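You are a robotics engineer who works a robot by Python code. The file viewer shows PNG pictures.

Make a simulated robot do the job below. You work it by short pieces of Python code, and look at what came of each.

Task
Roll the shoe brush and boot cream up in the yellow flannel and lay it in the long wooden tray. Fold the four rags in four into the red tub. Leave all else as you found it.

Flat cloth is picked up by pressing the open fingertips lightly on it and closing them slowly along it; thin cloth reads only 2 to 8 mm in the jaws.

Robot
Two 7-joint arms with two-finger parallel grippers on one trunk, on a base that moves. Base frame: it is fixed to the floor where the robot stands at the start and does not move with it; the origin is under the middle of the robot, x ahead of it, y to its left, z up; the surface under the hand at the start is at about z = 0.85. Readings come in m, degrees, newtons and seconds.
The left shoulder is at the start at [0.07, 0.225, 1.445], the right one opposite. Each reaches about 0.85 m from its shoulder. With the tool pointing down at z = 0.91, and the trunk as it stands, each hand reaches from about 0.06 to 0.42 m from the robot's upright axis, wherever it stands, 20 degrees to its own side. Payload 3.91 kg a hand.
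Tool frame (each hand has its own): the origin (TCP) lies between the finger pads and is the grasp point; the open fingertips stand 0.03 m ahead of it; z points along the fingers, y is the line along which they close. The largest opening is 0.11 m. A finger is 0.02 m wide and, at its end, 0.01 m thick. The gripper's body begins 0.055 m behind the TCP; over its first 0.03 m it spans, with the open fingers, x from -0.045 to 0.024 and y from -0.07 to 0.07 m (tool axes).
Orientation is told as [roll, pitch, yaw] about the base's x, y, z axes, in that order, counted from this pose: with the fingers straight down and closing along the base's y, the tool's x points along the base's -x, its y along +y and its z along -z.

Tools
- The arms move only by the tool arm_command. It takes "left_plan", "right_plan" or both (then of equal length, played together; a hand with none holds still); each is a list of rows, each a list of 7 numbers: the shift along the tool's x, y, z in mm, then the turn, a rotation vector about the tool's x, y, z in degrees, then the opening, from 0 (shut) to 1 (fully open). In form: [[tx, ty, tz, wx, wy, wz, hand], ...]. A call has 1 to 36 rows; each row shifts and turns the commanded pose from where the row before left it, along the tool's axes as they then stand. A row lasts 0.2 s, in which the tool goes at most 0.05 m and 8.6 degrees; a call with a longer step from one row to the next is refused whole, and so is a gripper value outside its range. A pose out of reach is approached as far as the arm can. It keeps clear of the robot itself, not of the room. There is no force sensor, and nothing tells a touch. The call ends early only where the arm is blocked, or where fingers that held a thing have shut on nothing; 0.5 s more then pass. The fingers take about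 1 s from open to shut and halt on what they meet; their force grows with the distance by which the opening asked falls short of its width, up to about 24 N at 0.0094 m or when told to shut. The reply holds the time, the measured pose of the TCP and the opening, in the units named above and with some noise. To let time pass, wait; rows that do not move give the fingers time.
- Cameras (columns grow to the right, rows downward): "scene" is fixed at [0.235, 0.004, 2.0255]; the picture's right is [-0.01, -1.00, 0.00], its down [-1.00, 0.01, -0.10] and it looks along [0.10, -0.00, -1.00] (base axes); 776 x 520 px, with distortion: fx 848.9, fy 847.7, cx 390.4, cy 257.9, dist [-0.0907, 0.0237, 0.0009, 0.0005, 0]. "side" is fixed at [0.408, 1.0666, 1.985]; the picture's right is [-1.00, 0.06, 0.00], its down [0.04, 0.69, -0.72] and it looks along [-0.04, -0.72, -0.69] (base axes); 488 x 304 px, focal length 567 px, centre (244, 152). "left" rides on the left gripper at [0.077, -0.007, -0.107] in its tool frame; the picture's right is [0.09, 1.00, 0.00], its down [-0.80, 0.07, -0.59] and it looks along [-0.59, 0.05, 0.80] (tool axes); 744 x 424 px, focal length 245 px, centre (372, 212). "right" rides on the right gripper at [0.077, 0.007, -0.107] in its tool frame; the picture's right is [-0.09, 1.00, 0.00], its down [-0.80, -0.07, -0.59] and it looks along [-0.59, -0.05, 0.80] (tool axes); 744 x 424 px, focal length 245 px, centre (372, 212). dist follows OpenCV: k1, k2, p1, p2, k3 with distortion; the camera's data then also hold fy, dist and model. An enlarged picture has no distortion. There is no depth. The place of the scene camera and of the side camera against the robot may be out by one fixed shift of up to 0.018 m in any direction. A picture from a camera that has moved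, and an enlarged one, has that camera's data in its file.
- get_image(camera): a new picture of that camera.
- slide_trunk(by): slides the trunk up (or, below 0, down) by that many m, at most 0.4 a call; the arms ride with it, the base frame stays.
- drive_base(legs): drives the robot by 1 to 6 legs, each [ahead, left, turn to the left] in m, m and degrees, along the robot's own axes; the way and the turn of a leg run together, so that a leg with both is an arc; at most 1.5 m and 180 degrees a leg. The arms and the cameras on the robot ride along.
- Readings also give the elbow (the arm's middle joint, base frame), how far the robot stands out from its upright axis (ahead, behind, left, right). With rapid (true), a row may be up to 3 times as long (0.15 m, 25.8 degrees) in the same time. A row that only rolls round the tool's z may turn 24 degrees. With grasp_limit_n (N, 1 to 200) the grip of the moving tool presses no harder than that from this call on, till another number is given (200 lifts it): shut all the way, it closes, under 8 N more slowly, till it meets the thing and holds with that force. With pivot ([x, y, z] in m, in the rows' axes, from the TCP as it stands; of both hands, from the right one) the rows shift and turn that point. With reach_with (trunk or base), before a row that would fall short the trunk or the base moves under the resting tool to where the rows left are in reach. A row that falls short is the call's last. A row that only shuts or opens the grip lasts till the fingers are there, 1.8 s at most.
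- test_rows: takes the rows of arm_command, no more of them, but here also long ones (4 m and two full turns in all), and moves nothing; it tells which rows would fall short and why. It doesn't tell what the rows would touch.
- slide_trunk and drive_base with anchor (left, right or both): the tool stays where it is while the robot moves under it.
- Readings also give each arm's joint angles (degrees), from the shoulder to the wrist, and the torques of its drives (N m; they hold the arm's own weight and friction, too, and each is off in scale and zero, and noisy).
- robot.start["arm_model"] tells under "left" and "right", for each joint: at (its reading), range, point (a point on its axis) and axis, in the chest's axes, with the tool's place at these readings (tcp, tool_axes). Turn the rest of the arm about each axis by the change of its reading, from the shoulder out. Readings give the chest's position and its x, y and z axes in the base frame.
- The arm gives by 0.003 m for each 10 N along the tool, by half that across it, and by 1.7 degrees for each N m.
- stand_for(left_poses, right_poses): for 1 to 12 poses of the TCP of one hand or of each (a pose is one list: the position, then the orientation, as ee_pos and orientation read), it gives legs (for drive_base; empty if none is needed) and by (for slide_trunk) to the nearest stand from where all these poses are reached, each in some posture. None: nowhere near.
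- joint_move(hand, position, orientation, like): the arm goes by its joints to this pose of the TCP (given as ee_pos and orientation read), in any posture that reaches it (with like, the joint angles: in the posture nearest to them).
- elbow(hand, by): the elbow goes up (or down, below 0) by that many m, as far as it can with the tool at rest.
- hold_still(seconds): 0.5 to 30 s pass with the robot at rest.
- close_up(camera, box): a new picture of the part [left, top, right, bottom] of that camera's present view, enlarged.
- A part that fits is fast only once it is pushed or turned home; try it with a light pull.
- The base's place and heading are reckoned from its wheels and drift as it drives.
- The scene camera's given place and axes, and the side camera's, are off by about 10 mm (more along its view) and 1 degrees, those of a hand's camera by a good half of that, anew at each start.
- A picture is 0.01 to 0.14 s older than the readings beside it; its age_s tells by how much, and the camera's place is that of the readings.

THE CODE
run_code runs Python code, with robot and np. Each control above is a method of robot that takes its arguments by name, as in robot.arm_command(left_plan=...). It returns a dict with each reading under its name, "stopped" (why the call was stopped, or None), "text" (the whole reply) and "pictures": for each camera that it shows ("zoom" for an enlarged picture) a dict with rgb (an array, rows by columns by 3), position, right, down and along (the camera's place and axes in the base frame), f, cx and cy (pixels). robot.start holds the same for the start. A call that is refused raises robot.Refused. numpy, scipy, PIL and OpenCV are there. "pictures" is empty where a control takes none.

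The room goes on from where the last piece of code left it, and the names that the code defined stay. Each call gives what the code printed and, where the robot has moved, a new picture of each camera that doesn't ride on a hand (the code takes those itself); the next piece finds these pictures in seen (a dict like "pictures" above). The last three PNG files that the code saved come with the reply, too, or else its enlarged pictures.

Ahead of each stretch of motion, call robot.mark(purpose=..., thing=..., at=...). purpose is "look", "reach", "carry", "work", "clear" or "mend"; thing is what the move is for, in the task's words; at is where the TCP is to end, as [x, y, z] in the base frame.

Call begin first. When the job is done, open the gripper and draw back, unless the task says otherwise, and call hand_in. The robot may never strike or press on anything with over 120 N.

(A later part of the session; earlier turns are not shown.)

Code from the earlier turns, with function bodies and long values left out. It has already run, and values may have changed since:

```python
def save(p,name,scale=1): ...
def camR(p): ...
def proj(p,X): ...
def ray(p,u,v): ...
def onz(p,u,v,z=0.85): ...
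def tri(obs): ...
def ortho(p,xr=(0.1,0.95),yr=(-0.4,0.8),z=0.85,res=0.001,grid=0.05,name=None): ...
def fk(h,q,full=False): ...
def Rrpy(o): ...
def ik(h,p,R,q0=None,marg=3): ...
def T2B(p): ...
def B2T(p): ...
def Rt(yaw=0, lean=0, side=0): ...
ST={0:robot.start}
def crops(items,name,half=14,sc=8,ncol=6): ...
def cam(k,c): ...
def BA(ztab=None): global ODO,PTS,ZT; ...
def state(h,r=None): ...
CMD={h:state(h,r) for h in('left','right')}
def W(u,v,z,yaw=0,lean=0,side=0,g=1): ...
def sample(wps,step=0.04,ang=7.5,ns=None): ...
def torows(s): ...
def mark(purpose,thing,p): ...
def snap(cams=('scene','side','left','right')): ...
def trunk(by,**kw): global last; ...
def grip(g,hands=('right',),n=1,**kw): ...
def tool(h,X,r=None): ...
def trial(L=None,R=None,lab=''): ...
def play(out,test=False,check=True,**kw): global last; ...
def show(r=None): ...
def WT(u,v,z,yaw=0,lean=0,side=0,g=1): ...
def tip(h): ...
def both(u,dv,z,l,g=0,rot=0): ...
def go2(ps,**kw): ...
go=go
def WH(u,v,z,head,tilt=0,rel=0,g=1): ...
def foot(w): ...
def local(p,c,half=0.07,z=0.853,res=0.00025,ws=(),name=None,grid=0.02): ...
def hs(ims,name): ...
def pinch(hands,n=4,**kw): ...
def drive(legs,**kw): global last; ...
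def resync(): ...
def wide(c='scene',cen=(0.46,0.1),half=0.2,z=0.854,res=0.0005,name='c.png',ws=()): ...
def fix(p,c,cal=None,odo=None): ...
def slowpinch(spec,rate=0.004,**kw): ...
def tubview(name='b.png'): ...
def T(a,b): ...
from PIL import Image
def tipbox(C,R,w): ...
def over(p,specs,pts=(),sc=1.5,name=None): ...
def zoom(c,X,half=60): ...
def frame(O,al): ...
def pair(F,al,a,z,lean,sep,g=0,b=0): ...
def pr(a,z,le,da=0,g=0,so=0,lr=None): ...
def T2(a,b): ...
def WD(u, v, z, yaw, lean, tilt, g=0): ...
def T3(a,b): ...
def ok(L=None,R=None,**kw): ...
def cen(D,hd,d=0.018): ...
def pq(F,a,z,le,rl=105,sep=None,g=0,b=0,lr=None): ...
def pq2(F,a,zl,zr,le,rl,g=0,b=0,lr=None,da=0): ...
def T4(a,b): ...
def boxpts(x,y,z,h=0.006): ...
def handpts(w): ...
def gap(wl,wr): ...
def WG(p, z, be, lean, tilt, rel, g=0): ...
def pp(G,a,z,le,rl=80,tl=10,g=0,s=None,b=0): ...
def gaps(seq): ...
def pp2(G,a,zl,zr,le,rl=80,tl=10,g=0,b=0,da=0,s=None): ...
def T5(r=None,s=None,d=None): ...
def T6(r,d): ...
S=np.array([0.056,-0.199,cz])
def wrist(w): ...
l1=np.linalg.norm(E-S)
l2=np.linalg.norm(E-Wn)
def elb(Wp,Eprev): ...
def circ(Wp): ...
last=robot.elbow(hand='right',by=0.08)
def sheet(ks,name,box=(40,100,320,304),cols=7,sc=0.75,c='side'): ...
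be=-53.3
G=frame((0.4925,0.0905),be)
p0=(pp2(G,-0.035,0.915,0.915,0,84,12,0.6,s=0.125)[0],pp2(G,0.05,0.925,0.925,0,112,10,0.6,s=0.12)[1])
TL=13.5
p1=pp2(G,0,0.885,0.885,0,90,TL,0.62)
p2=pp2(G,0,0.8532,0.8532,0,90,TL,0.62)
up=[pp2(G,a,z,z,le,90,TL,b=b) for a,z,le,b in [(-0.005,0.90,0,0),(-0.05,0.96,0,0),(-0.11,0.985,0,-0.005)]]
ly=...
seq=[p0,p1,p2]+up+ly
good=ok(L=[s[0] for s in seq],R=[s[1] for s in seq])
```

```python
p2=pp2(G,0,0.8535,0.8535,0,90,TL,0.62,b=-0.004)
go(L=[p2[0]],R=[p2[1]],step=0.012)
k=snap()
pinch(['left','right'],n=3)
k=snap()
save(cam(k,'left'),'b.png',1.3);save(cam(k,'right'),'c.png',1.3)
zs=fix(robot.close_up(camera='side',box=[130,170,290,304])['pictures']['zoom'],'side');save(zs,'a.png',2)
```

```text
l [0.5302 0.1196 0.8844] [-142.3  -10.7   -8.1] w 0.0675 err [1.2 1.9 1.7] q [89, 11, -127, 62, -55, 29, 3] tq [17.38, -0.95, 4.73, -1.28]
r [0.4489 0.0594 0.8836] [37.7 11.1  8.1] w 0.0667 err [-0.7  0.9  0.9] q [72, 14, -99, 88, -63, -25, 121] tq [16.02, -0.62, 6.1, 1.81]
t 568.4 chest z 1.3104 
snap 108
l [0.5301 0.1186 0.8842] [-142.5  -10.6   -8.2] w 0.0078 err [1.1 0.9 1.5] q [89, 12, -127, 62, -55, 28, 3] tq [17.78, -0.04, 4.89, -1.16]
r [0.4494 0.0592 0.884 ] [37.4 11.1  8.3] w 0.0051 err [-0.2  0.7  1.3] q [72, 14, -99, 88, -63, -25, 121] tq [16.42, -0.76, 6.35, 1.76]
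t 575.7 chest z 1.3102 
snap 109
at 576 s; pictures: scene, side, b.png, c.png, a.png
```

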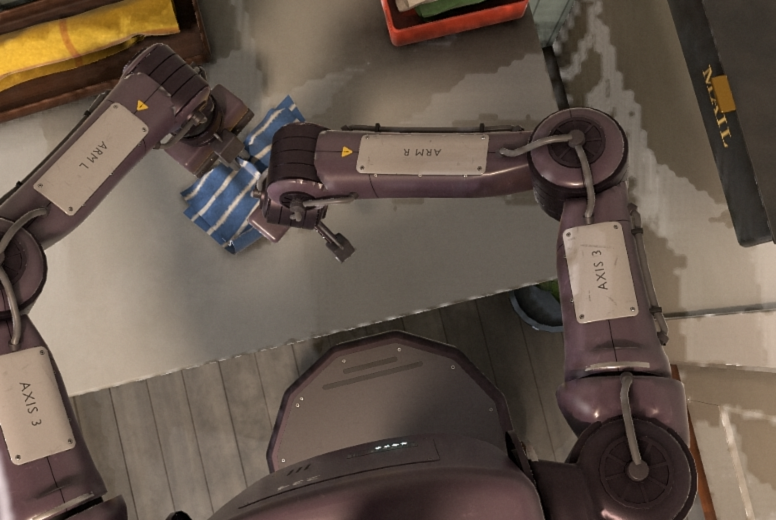

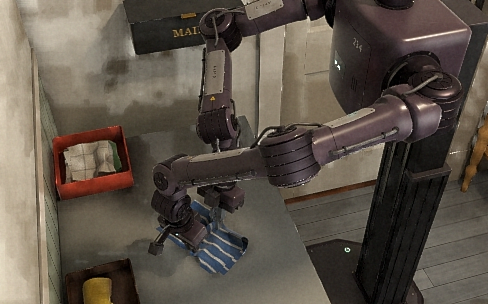

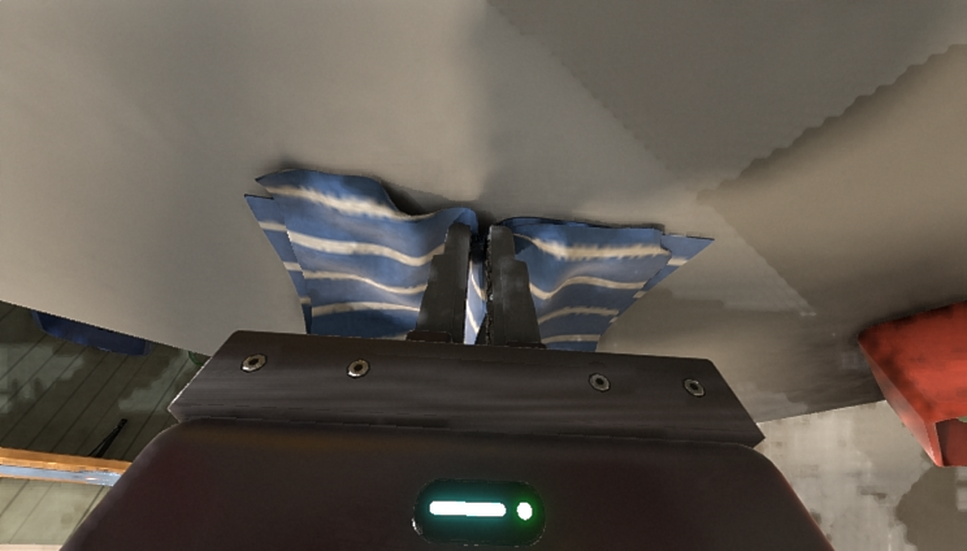

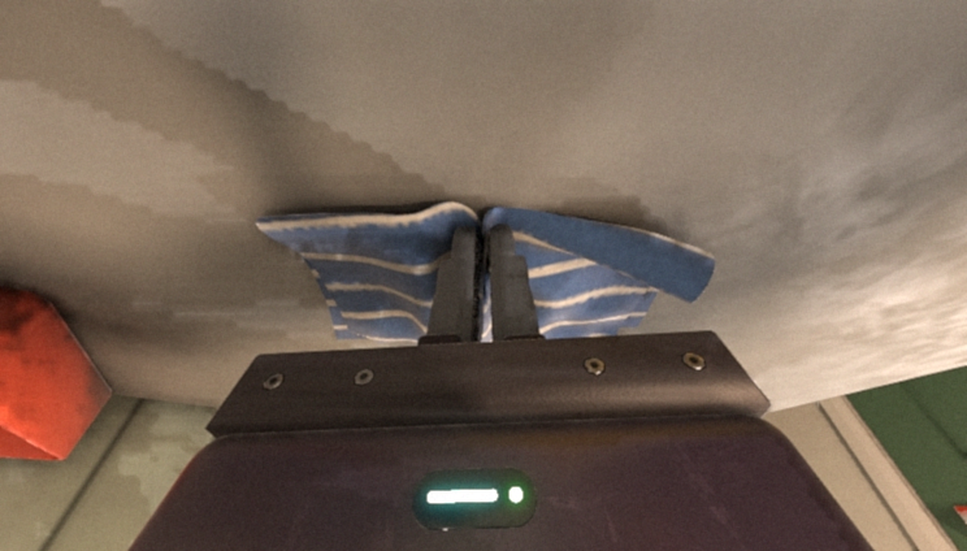

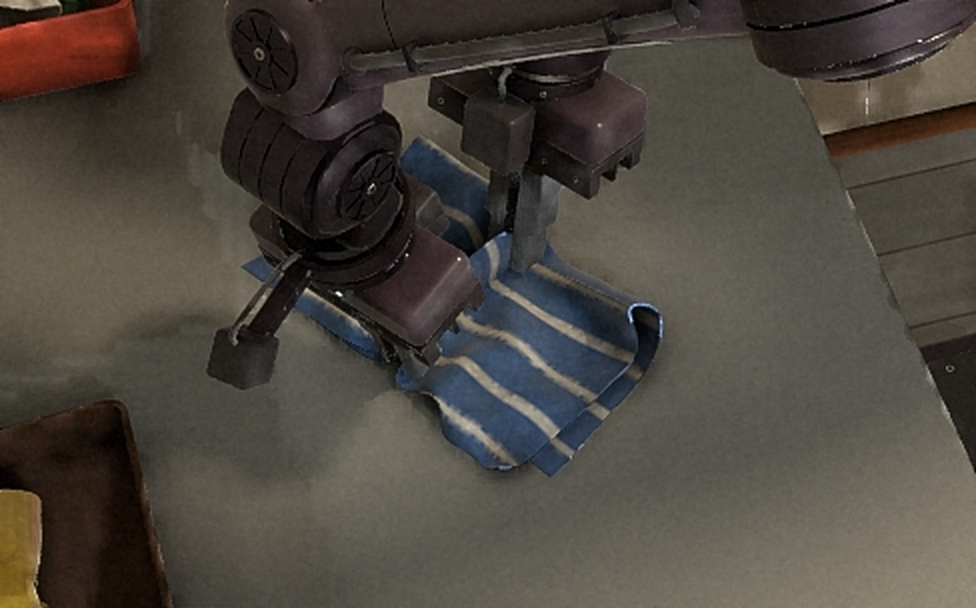

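```python
up=[pp2(G,a,z,z,le,90,TL,b=b) for a,z,le,b in [(-0.003,0.90,0,-0.004),(-0.035,0.955,0,-0.004),(-0.10,0.985,0,-0.005)]]
mark('work','blue rag',up[-1][1])
go(L=[s[0] for s in up],R=[s[1] for s in up],step=0.022)
k=snap()
save(cam(k,'left'),'b.png',1.3);save(cam(k,'right'),'c.png',1.3)
zs=fix(robot.close_up(camera='side',box=[130,150,310,304])['pictures']['zoom'],'side');save(zs,'a.png',2)
```

```text
l [0.4693 0.1984 1.0137] [-142.4  -10.8   -8.2] w 0.0074 err [ 0.9  1.1 -0.5] q [109, 36, -124, 96, -64, 26, 5] tq [16.71, -0.99, 7.5, -1.25]
r [0.389  0.1384 1.0132] [37.4 10.9  8.2] w 0.0035 err [ 0.   0.3 -1. ] q [93, 0, -100, 98, -73, -10, 151] tq [17.48, 0.7, 8.19, -0.14]
t 578.3 chest z 1.31 
snap 110
at 579 s; pictures: scene, side, b.png, c.png, a.png
```

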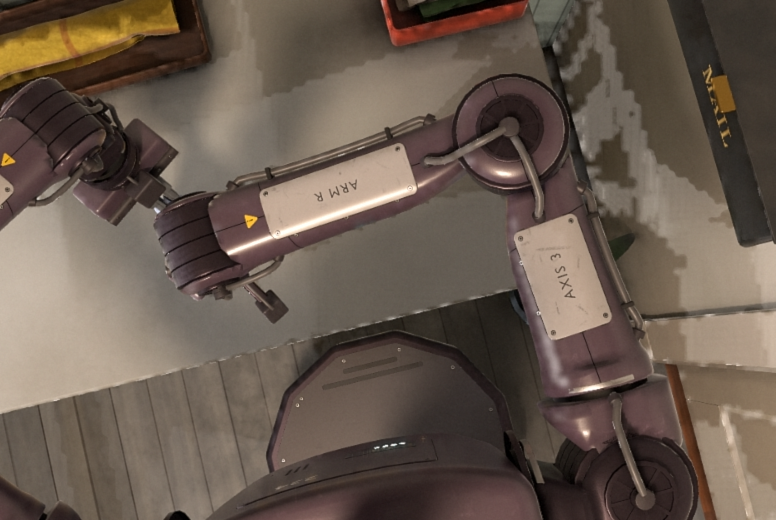

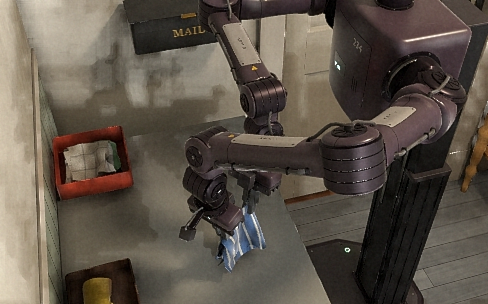

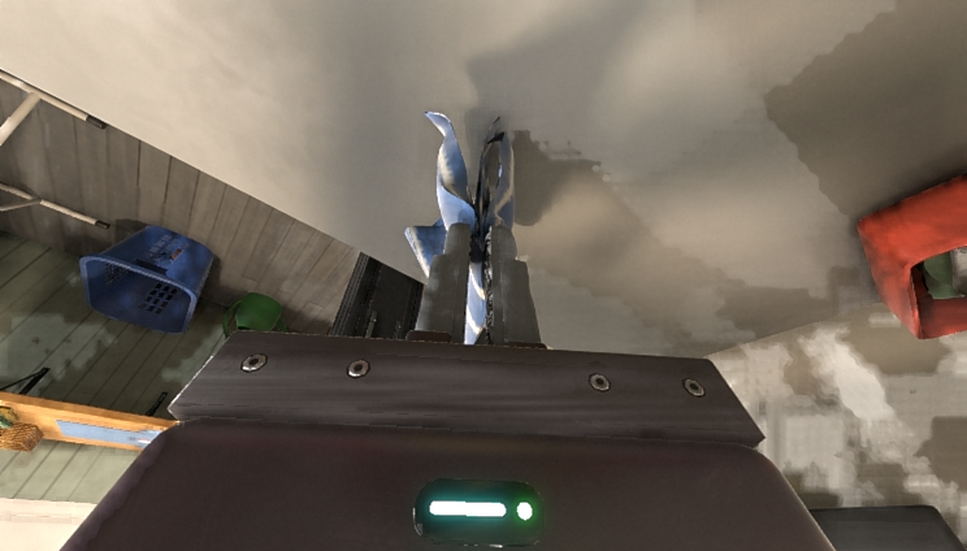

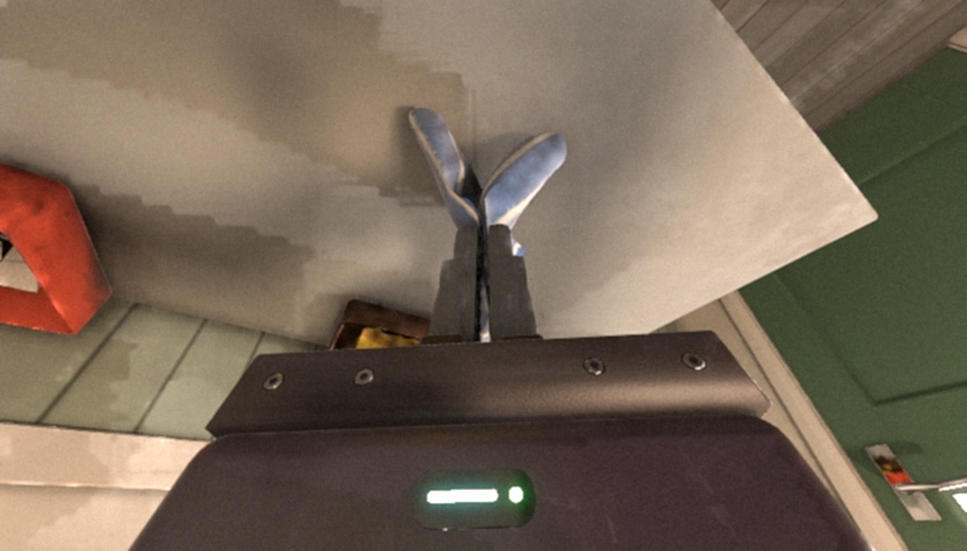

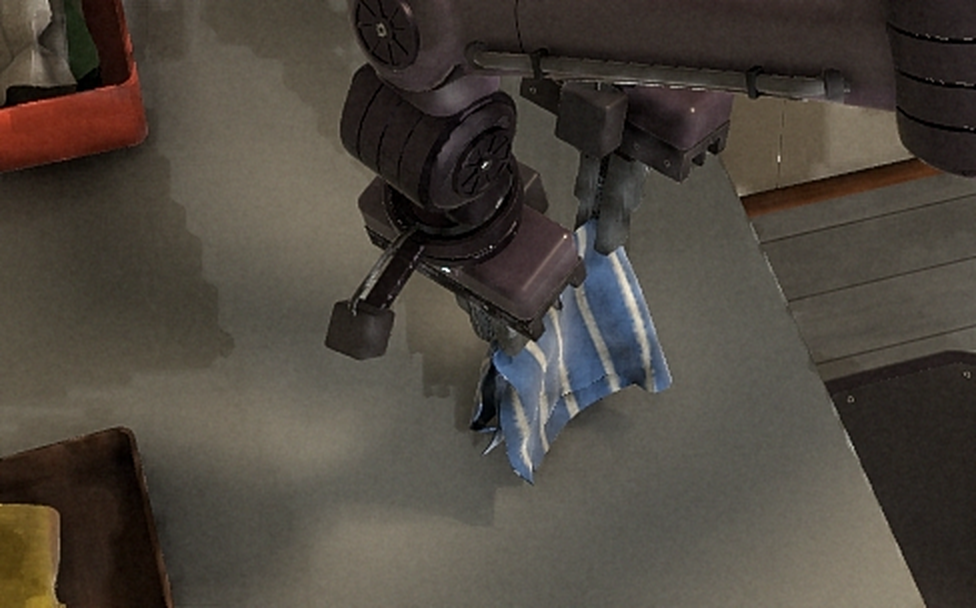

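```python
ly=[pp2(G,a,z,z,le,90,TL,b=-0.006) for a,z,le in [(-0.092,0.963,-2),(-0.052,0.937,-5),(-0.012,0.905,-6),(0.022,0.877,-6),(0.038,0.866,-6)]]
print(ok(L=[s[0] for s in ly],R=[s[1] for s in ly]),gaps(ly))
mark('work','blue rag',ly[-1][1])
go(L=[s[0] for s in ly],R=[s[1] for s in ly],step=0.016)
k=snap()
save(cam(k,'left'),'b.png',1.3);save(cam(k,'right'),'c.png',1.3)
zs=fix(robot.close_up(camera='side',box=[110,150,290,304])['pictures']['zoom'],'side');save(zs,'a.png',2)
```

```text
True [0.0232, 0.0226, 0.0223, 0.0223, 0.0223]
l [0.5531 0.0837 0.8943] [-143.4  -14.3   -3.5] w 0.0074 err [ 1.2  0.2 -0.7] q [86, -5, -134, 40, -62, 43, -1] tq [19.93, -0.53, 3.32, -3.28]
r [0.4724 0.0241 0.8958] [38.3  7.1 13.2] w 0.0039 err [-0.2 -0.2  0.8] q [82, 20, -110, 90, -52, -9, 120] tq [17.39, -0.21, 6.28, 0.29]
t 582.7 chest z 1.311 
snap 111
at 583 s; pictures: scene, side, b.png, c.png, a.png
```

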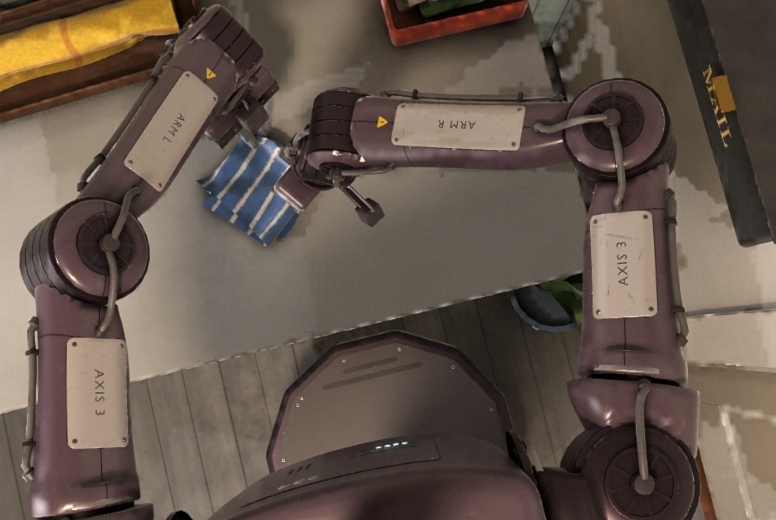

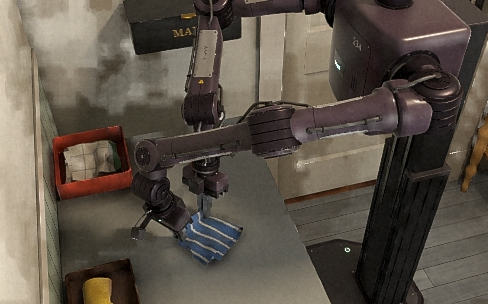

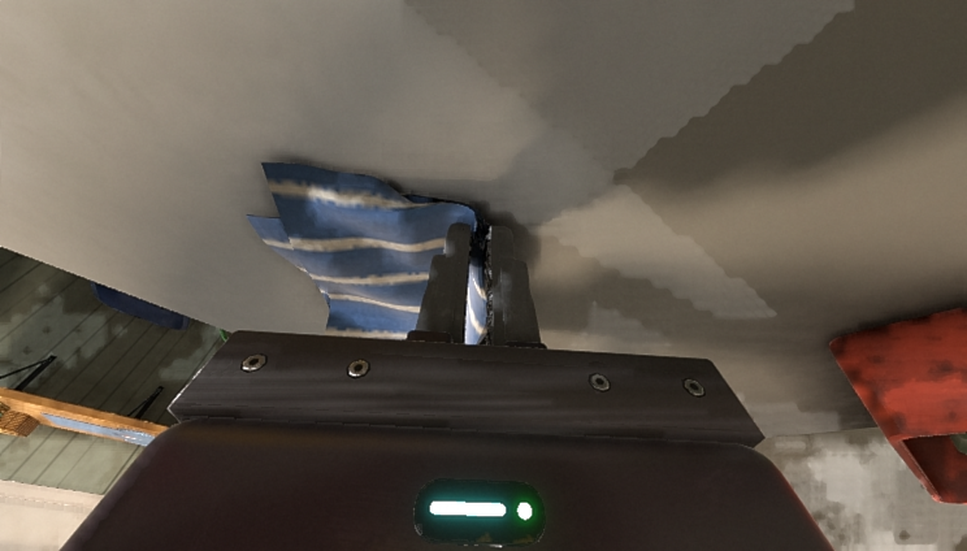

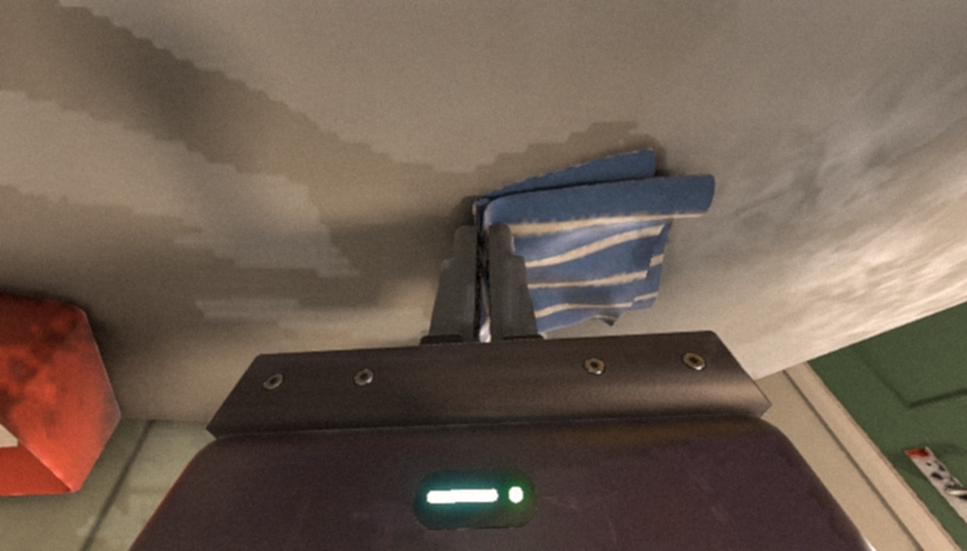

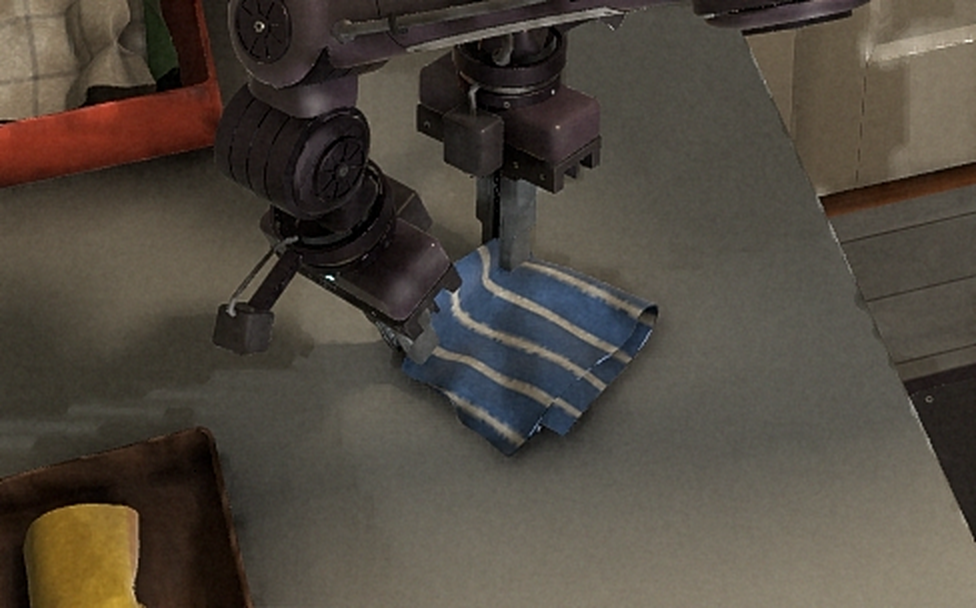

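```python
for tl,b in ((28,-0.015),(31,-0.013),(34,-0.011)):
    w=WG(G(0.038,b),0.869,be,-6,tl,90,0.2); print(tl,b,gap(CMD['left'],w),ok(R=[w]),circ(wrist(w))[:,1].min().round(3))
im=wide('scene',(0.5,0.1),0.12,res=0.0003,z=0.86,name='b.png',ws=[CMD['left'],CMD['right'],w])
z=tubview('a.png')
zt=wide('scene',(0.70,-0.23),0.11,z=0.89,res=0.0004,name='c.png')
```

```text
28 -0.015 0.0145 True -0.311
31 -0.013 0.0176 True -0.316
34 -0.011 0.0206 True -0.32
at 583 s; pictures: scene, side, b.png, a.png, c.png
```

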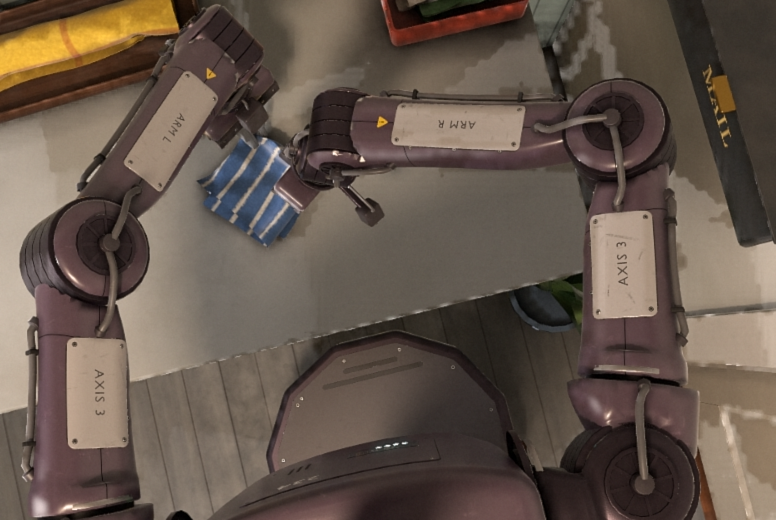

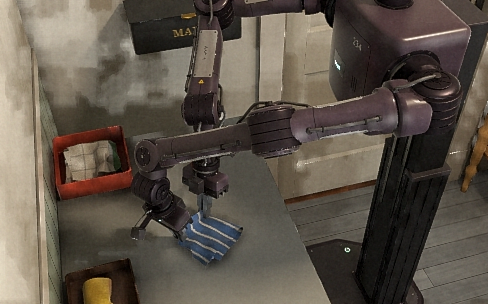

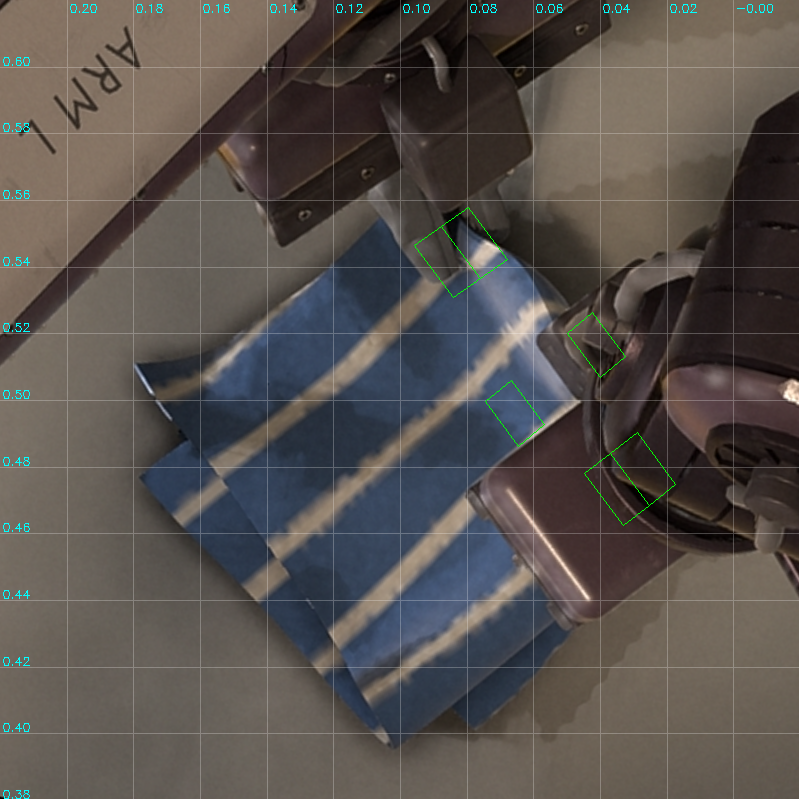

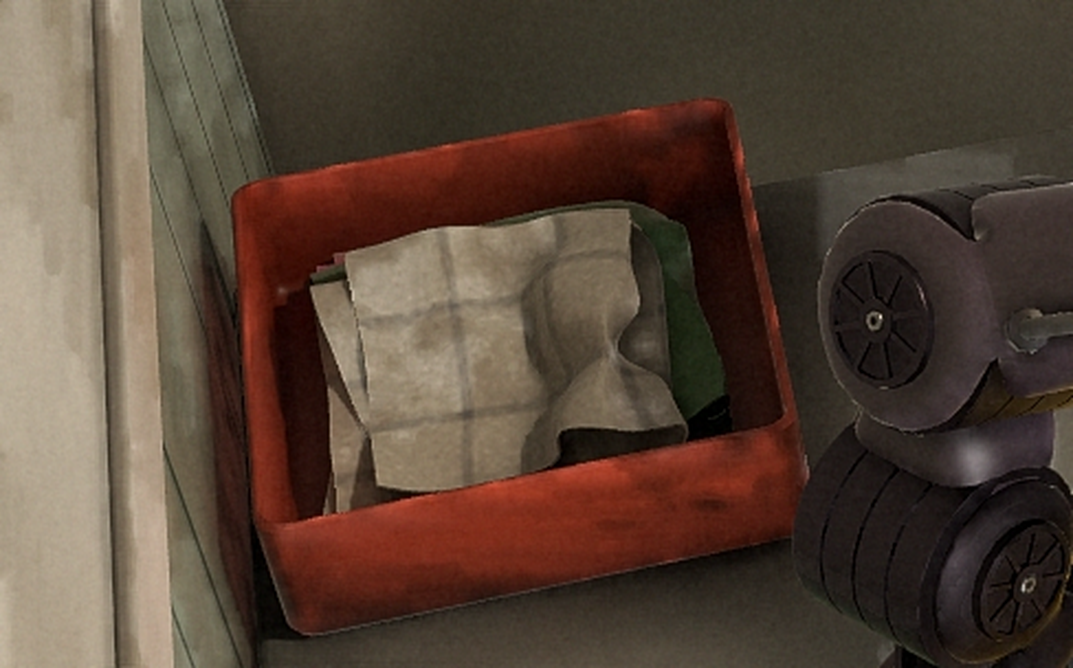

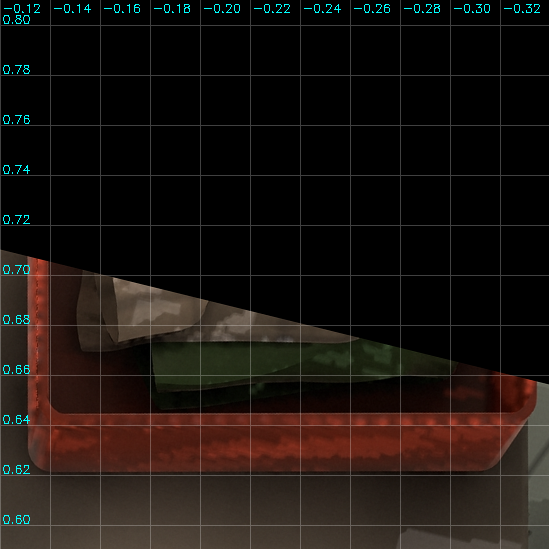

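```python
w=WG(G(0.039,-0.013),0.869,be,-6,31,90,0.24)
mark('reach','blue rag',w)
grip(0.24)
go(R=[WG(G(0.039,-0.035),0.870,be,-6,23,90,0.24),w],step=0.012,ang=4)
k=snap()
save(cam(k,'right'),'c.png',1.3)
zs=fix(robot.close_up(camera='side',box=[130,170,290,290])['pictures']['zoom'],'side');save(zs,'a.png',2)
im=wide('scene',(0.5,0.1),0.12,res=0.0003,z=0.86,name='b.png',ws=[CMD['left'],CMD['right']])
```

```text
l [0.5535 0.0844 0.8944] [-143.4  -14.2   -3.5] w 0.0074 err [ 1.6  0.9 -0.6] q [87, -5, -134, 41, -62, 42, -1] tq [20.9, 0.04, 3.79, -2.91]
r [0.4727 0.0244 0.8939] [38.2  7.  13.1] w 0.0261 err [ 0.1 -0.  -1.1] q [82, 20, -110, 90, -52, -9, 120] tq [20.25, -0.48, 7.83, 1.02]
t 583.8 chest z 1.3109 
l [0.5536 0.0842 0.8943] [-143.5  -14.3   -3.4] w 0.0074 err [ 1.7  0.7 -0.7] q [87, -5, -134, 41, -62, 42, -1] tq [20.37, -0.84, 3.7, -3.05]
r [0.4948 0.0394 0.8943] [42.9 20.3 24.5] w 0.0261 err [-0.1 -0.3 -0.3] q [80, 26, -114, 96, -31, -21, 111] tq [19.18, 0.74, 7.9, 1.78]
t 585.1 chest z 1.3095 
snap 112
at 585 s; pictures: scene, side, c.png, a.png, b.png
```

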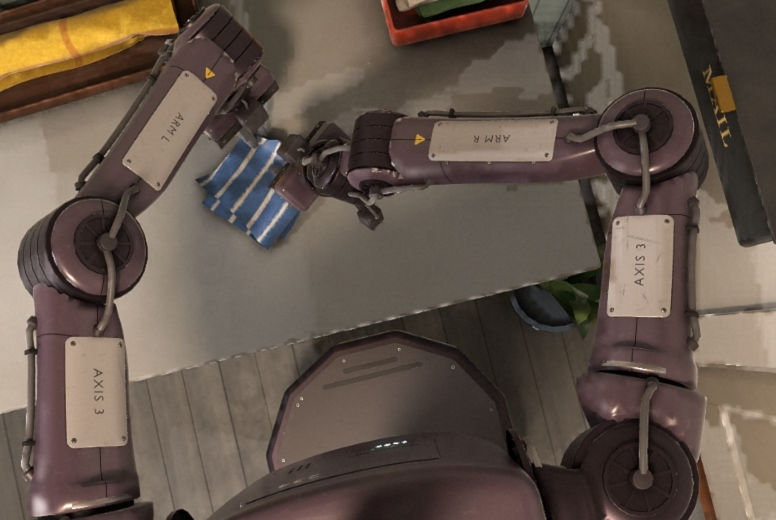

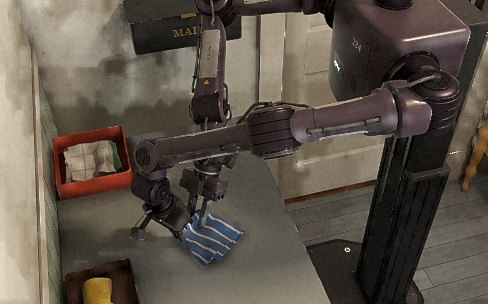

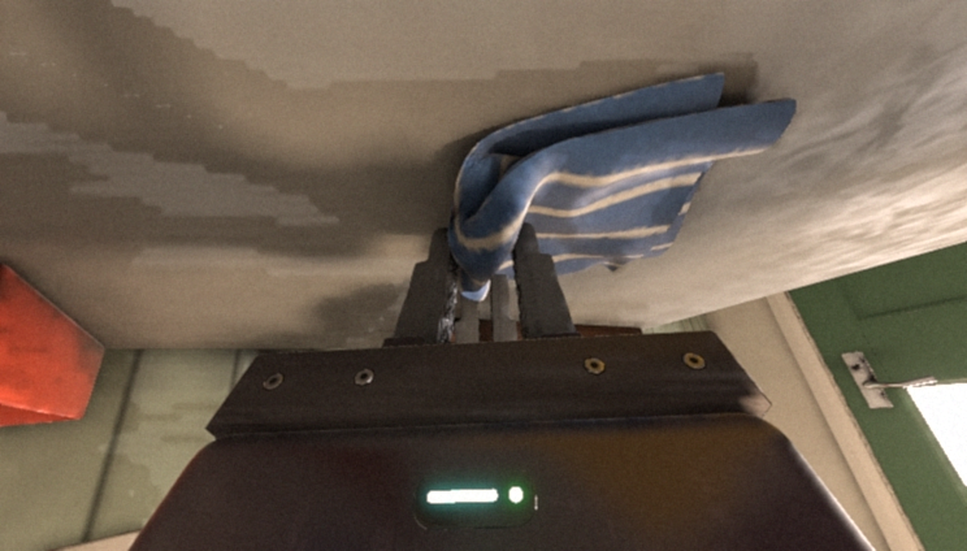

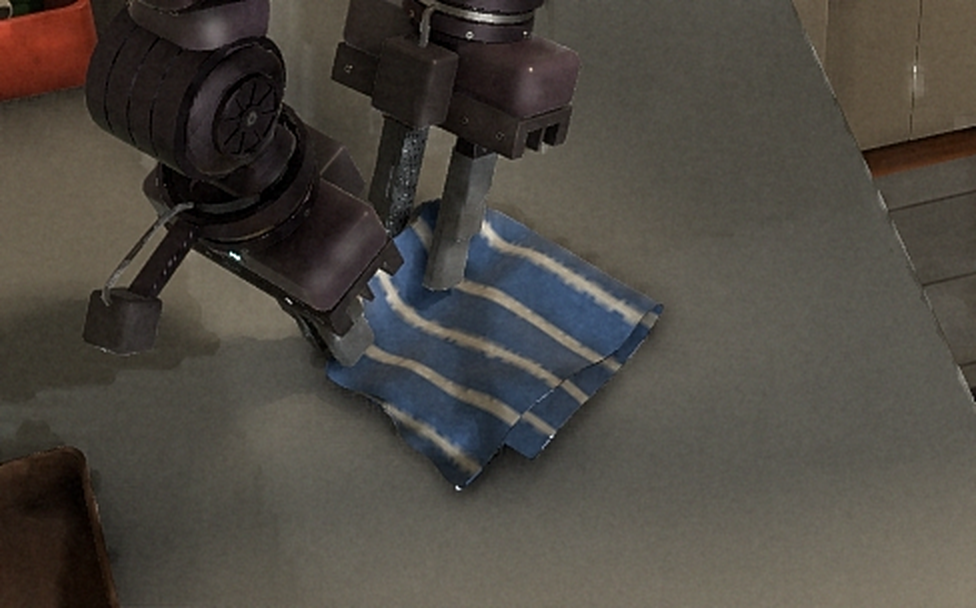

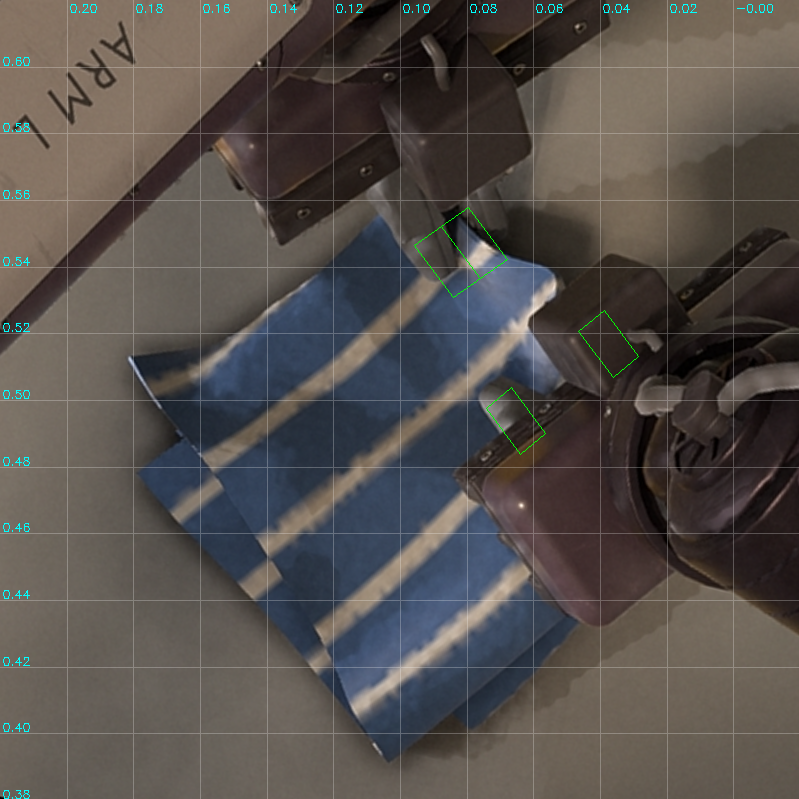

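```python
grip(0)
assert last['right_gripper_width']>0.002
l1_=WG(G(0.04,0.055),0.925,be,-4,-12,-90,0.3); l2_=WH(0.50,0.21,0.975,34.6,-4,-155,0.6); l3_=WH(0.40,0.33,1.0,34.6,0,-125,0.8)
print(ok(L=[l1_,l2_,l3_]),[gap(x,CMD['right']) for x in (np.r_[CMD['left'][:6],0.25],l1_,l2_,l3_)])
mark('clear','blue rag',l3_)
grip(0.25,hands=('left',))
go(L=[l1_,l2_,l3_],step=[0.025,0.04,0.045])
k=snap()
save(cam(k,'right'),'c.png',1.3)
zs=fix(robot.close_up(camera='side',box=[130,170,290,290])['pictures']['zoom'],'side');save(zs,'a.png',2)
im=wide('scene',(0.5,0.1),0.12,res=0.0003,z=0.86,name='b.png',ws=[CMD['right']])
```

```text
l [0.5535 0.0844 0.8944] [-143.4  -14.2   -3.5] w 0.0074 err [ 1.6  0.9 -0.6] q [87, -5, -134, 41, -62, 42, -1] tq [20.22, -0.9, 3.66, -3.06]
r [0.4946 0.0394 0.8943] [43.1 20.6 24.6] w 0.0031 err [-0.3 -0.4 -0.3] q [80, 26, -114, 96, -31, -21, 111] tq [17.59, 0.18, 7.4, 1.05]
t 586.8 chest z 1.3095 
True [0.0175, 0.054, 0.1219, 0.2251]
l [0.5526 0.0848 0.8945] [-143.5  -14.3   -3.4] w 0.0277 err [ 0.7  1.3 -0.5] q [87, -5, -134, 42, -62, 42, -1] tq [21.09, 0.09, 3.87, -2.72]
r [0.4945 0.0394 0.8943] [43.1 20.6 24.6] w 0.0031 err [-0.4 -0.3 -0.3] q [80, 26, -114, 96, -31, -21, 111] tq [18.13, 0.73, 7.26, 1.01]
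t 588.1 chest z 1.3095 
l [0.3985 0.3328 1.0293] [-90.2   0.2  -0.1] w 0.0877 err [-1.5  2.8 -0.7] q [113, 68, -120, 118, -78, 3, 48] tq [11.51, -3.85, 8.05, -0.04]
r [0.4941 0.0408 0.8946] [43.  20.6 24.4] w 0.0031 err [-0.8  1.1  0. ] q [80, 26, -114, 96, -31, -21, 110] tq [17.92, -0.1, 7.07, 0.93]
t 591.5 chest z 1.3107 
snap 113
at 591 s; pictures: scene, side, c.png, a.png, b.png
```

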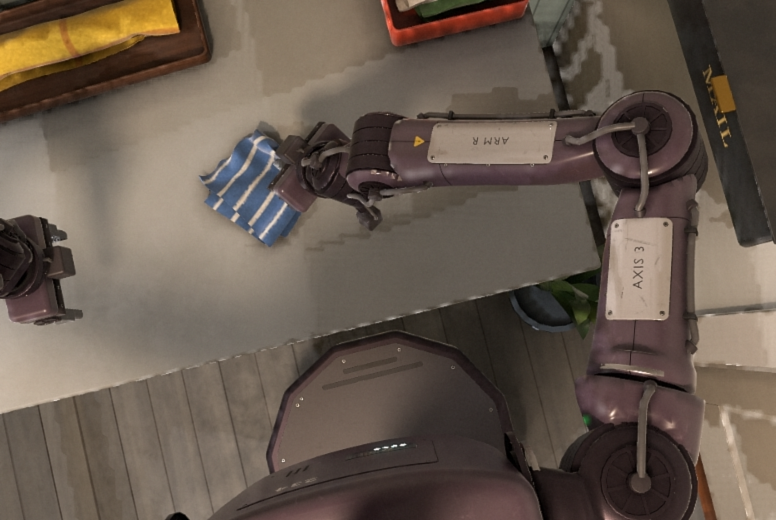

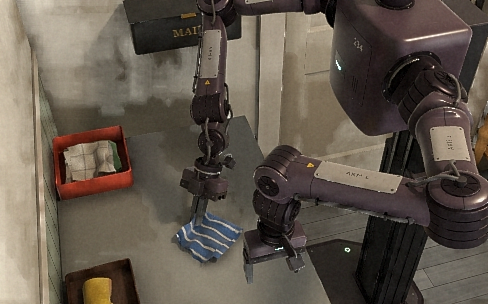

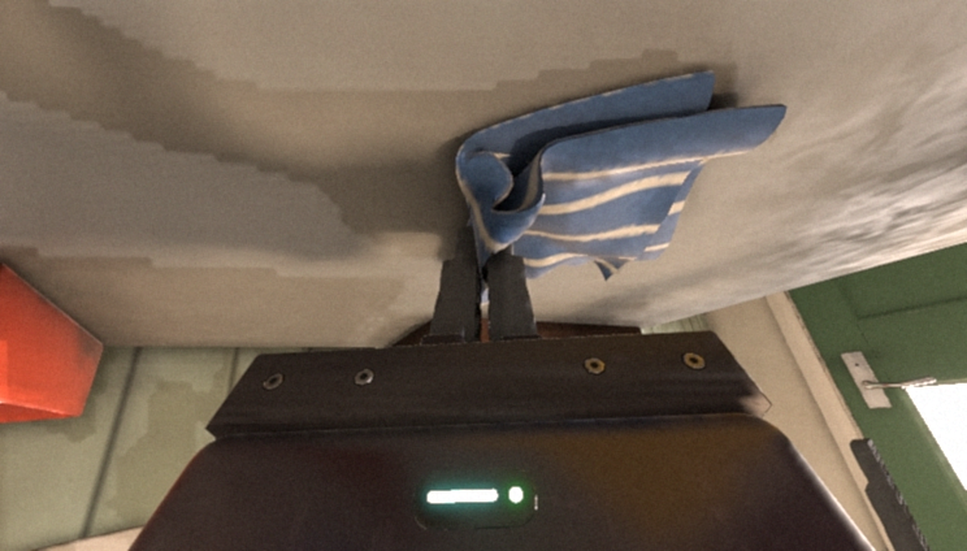

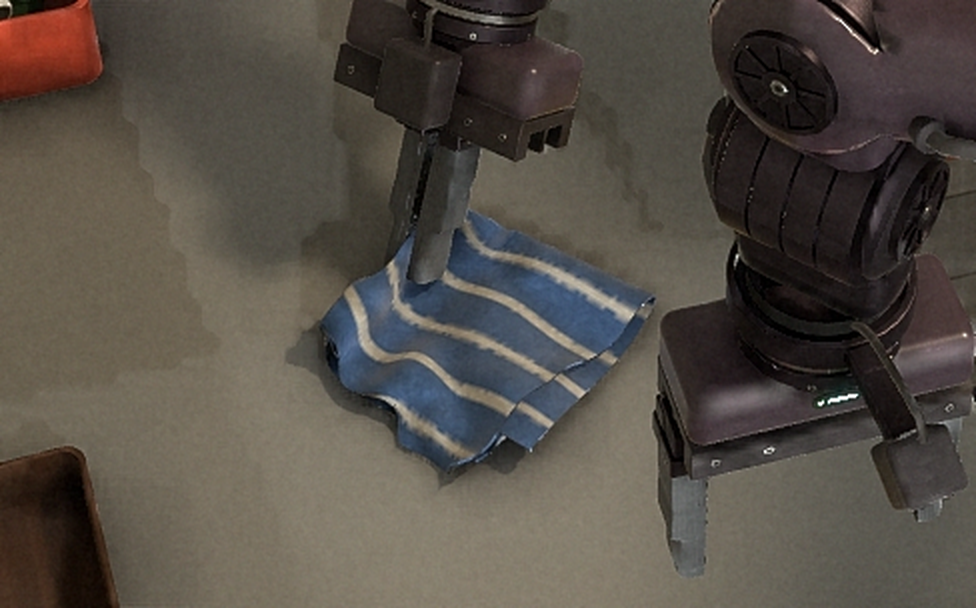

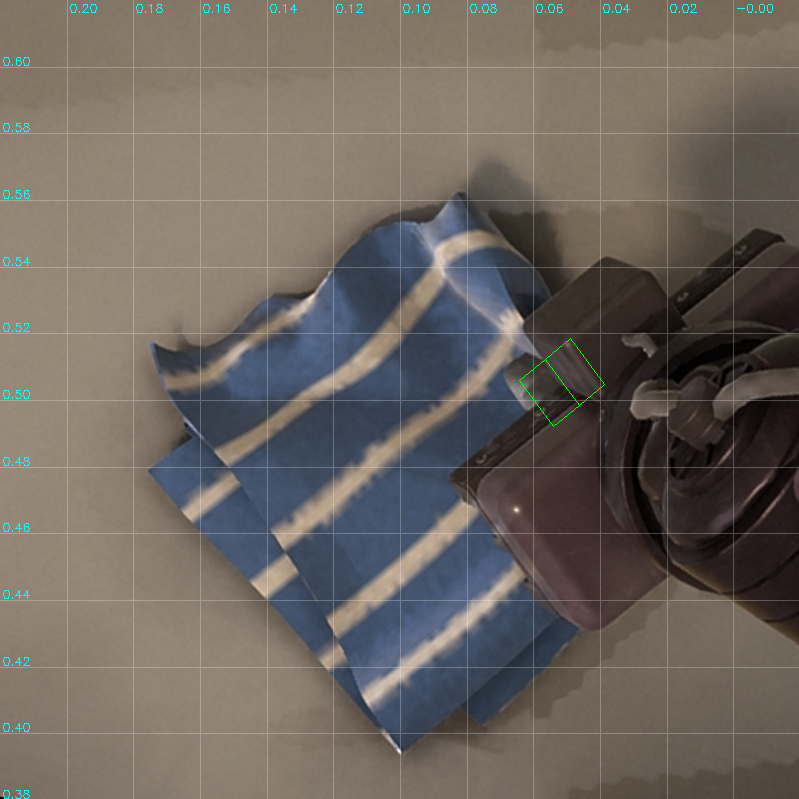

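```python
print(B2T(last['right_elbow']),CMD['right'].round(3),WD(*tip('right'),36.7,31,6).round(3))
TP=[(0.555,0.018,0.874,49,29,10),(0.625,-0.018,0.882,54,27,13),(0.683,-0.057,0.899,43,26,16),(0.713,-0.09,0.932,25,26,18),(0.733,-0.13,0.941,10,26,19),(0.738,-0.177,0.939,1,26,20),(0.736,-0.225,0.931,0,26,21),(0.733,-0.264,0.915,0,26,22)]
tp=[WD(*x) for x in TP]
print(ok(R=tp))
for w in tp:
    Wp=wrist(w);d=np.linalg.norm(Wp-S)
    print(Wp.round(3),round(d,3),circ(Wp)[:,1].min().round(3) if d<l1+l2 else None)
```

```text
[ 0.33475989 -0.31396786  1.253     ] [ 0.495  0.04   0.895 42.85  20.378 24.579  0.   ] [ 0.495  0.04   0.895 39.562 21.063 24.005  0.   ]
True
[ 0.51  -0.084  1.063] 0.529 -0.316
[ 0.602 -0.125  1.073] 0.6 -0.268
[ 0.65  -0.163  1.089] 0.634 -0.204
[ 0.651 -0.186  1.12 ] 0.625 -0.252
[ 0.649 -0.21   1.128] 0.621 -0.274
[ 0.643 -0.246  1.125] 0.617 -0.299
[ 0.64  -0.296  1.116] 0.623 -0.31
[ 0.637 -0.338  1.098] 0.633 -0.294
at 591 s; pictures: scene, side
```

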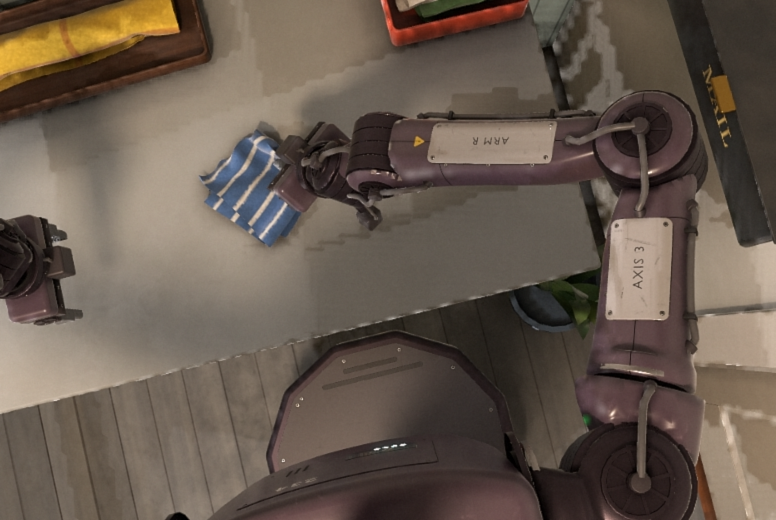

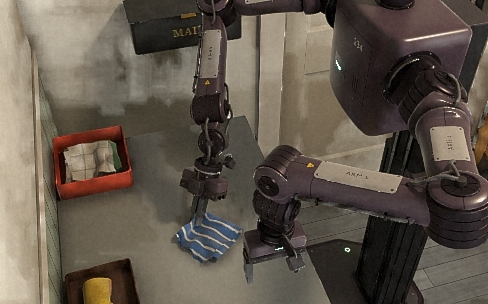

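```python
mark('carry','blue rag',tp[-1])
go(R=tp[:7],step=0.02,ang=5)
k=snap();print(B2T(last['right_elbow']))
save(cam(k,'right'),'c.png',1.3)
zs=fix(robot.close_up(camera='side',box=[40,100,170,215])['pictures']['zoom'],'side');save(zs,'a.png',2.2)
```

```text
l [0.3996 0.3314 1.0296] [-90.2   0.2  -0.1] w 0.0877 err [-0.4  1.4 -0.4] q [113, 68, -120, 118, -78, 3, 48] tq [11.99, -3.69, 7.83, 0.12]
r [ 0.7233 -0.2346  0.9559] [ 0.1 26.1 20.9] w 0.0031 err [ 0.5  0.1 -0.3] q [80, 32, -101, 45, -41, 16, 115] tq [24.67, 1.41, 6.31, -0.64]
t 597.4 chest z 1.3103 
snap 114
[ 0.32370294 -0.34006678  1.263     ]
at 597 s; pictures: scene, side, c.png, a.png
```

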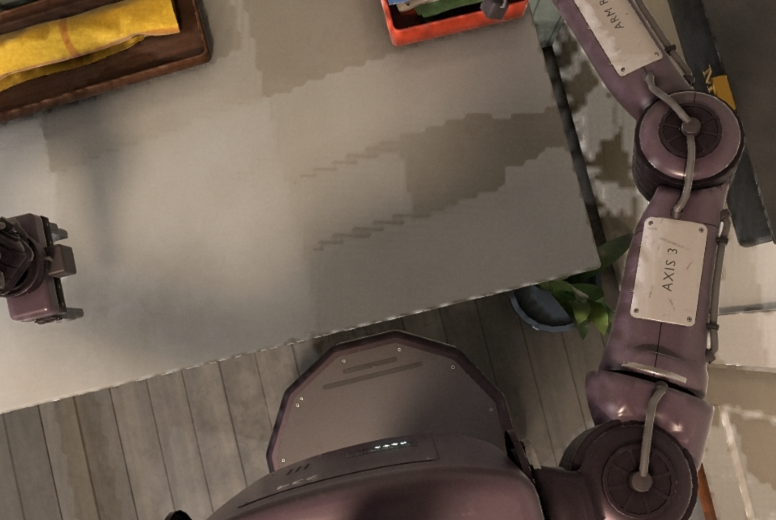

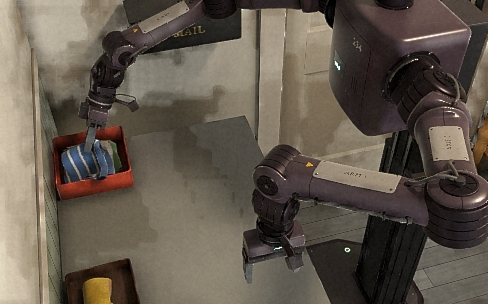

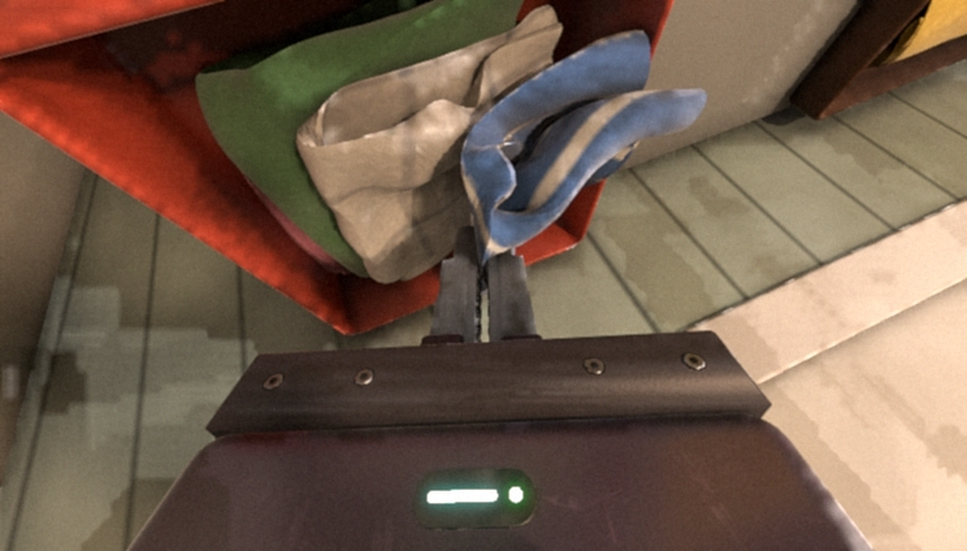

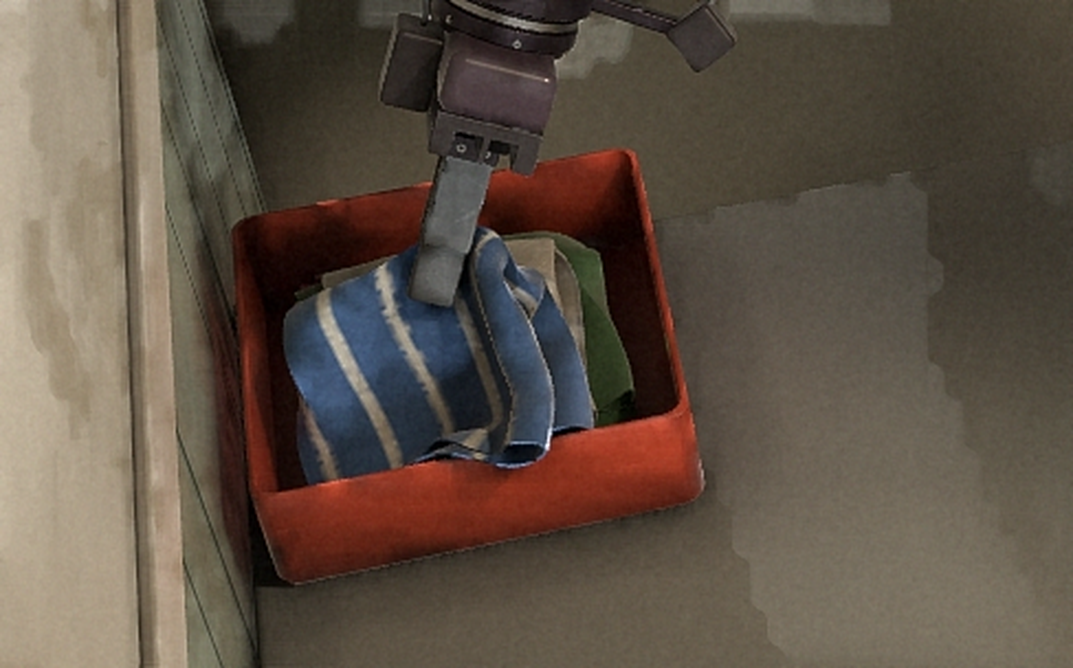

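```python
sc=cam(114,'scene')
for px,z in (((745,135),1.27),((745,135),1.31),((700,30),1.25),((735,110),1.25)): print(px,z,onz(sc,*px,z).round(3))
z=fix(robot.close_up(camera='scene',box=[600,20,776,220])['pictures']['zoom'],'scene');save(z,'b.png',1.3)
z=fix(robot.close_up(camera='side',box=[110,0,270,80])['pictures']['zoom'],'side');save(z,'a.png',2)
print([ (k,B2T(ST[k]['right_elbow']).round(3)) for k in (47,48,49,66,67,92,93) ])
```

```text
(745, 135) 1.27 [ 0.336 -0.397  1.27 ]
(745, 135) 1.31 [ 0.33  -0.378  1.31 ]
(700, 30) 1.25 [ 0.447 -0.393  1.25 ]
(735, 110) 1.25 [ 0.364 -0.404  1.25 ]
[(47, array([ 0.313, -0.315,  1.187])), (48, array([ 0.338, -0.28 ,  1.217])), (49, array([ 0.29 , -0.364,  1.2  ])), (66, array([ 0.325, -0.329,  1.24 ])), (67, array([ 0.302, -0.379,  1.295])), (92, array([ 0.307, -0.201,  1.134])), (93, array([ 0.256, -0.18 ,  1.081]))]
at 597 s; pictures: b.png, a.png
```

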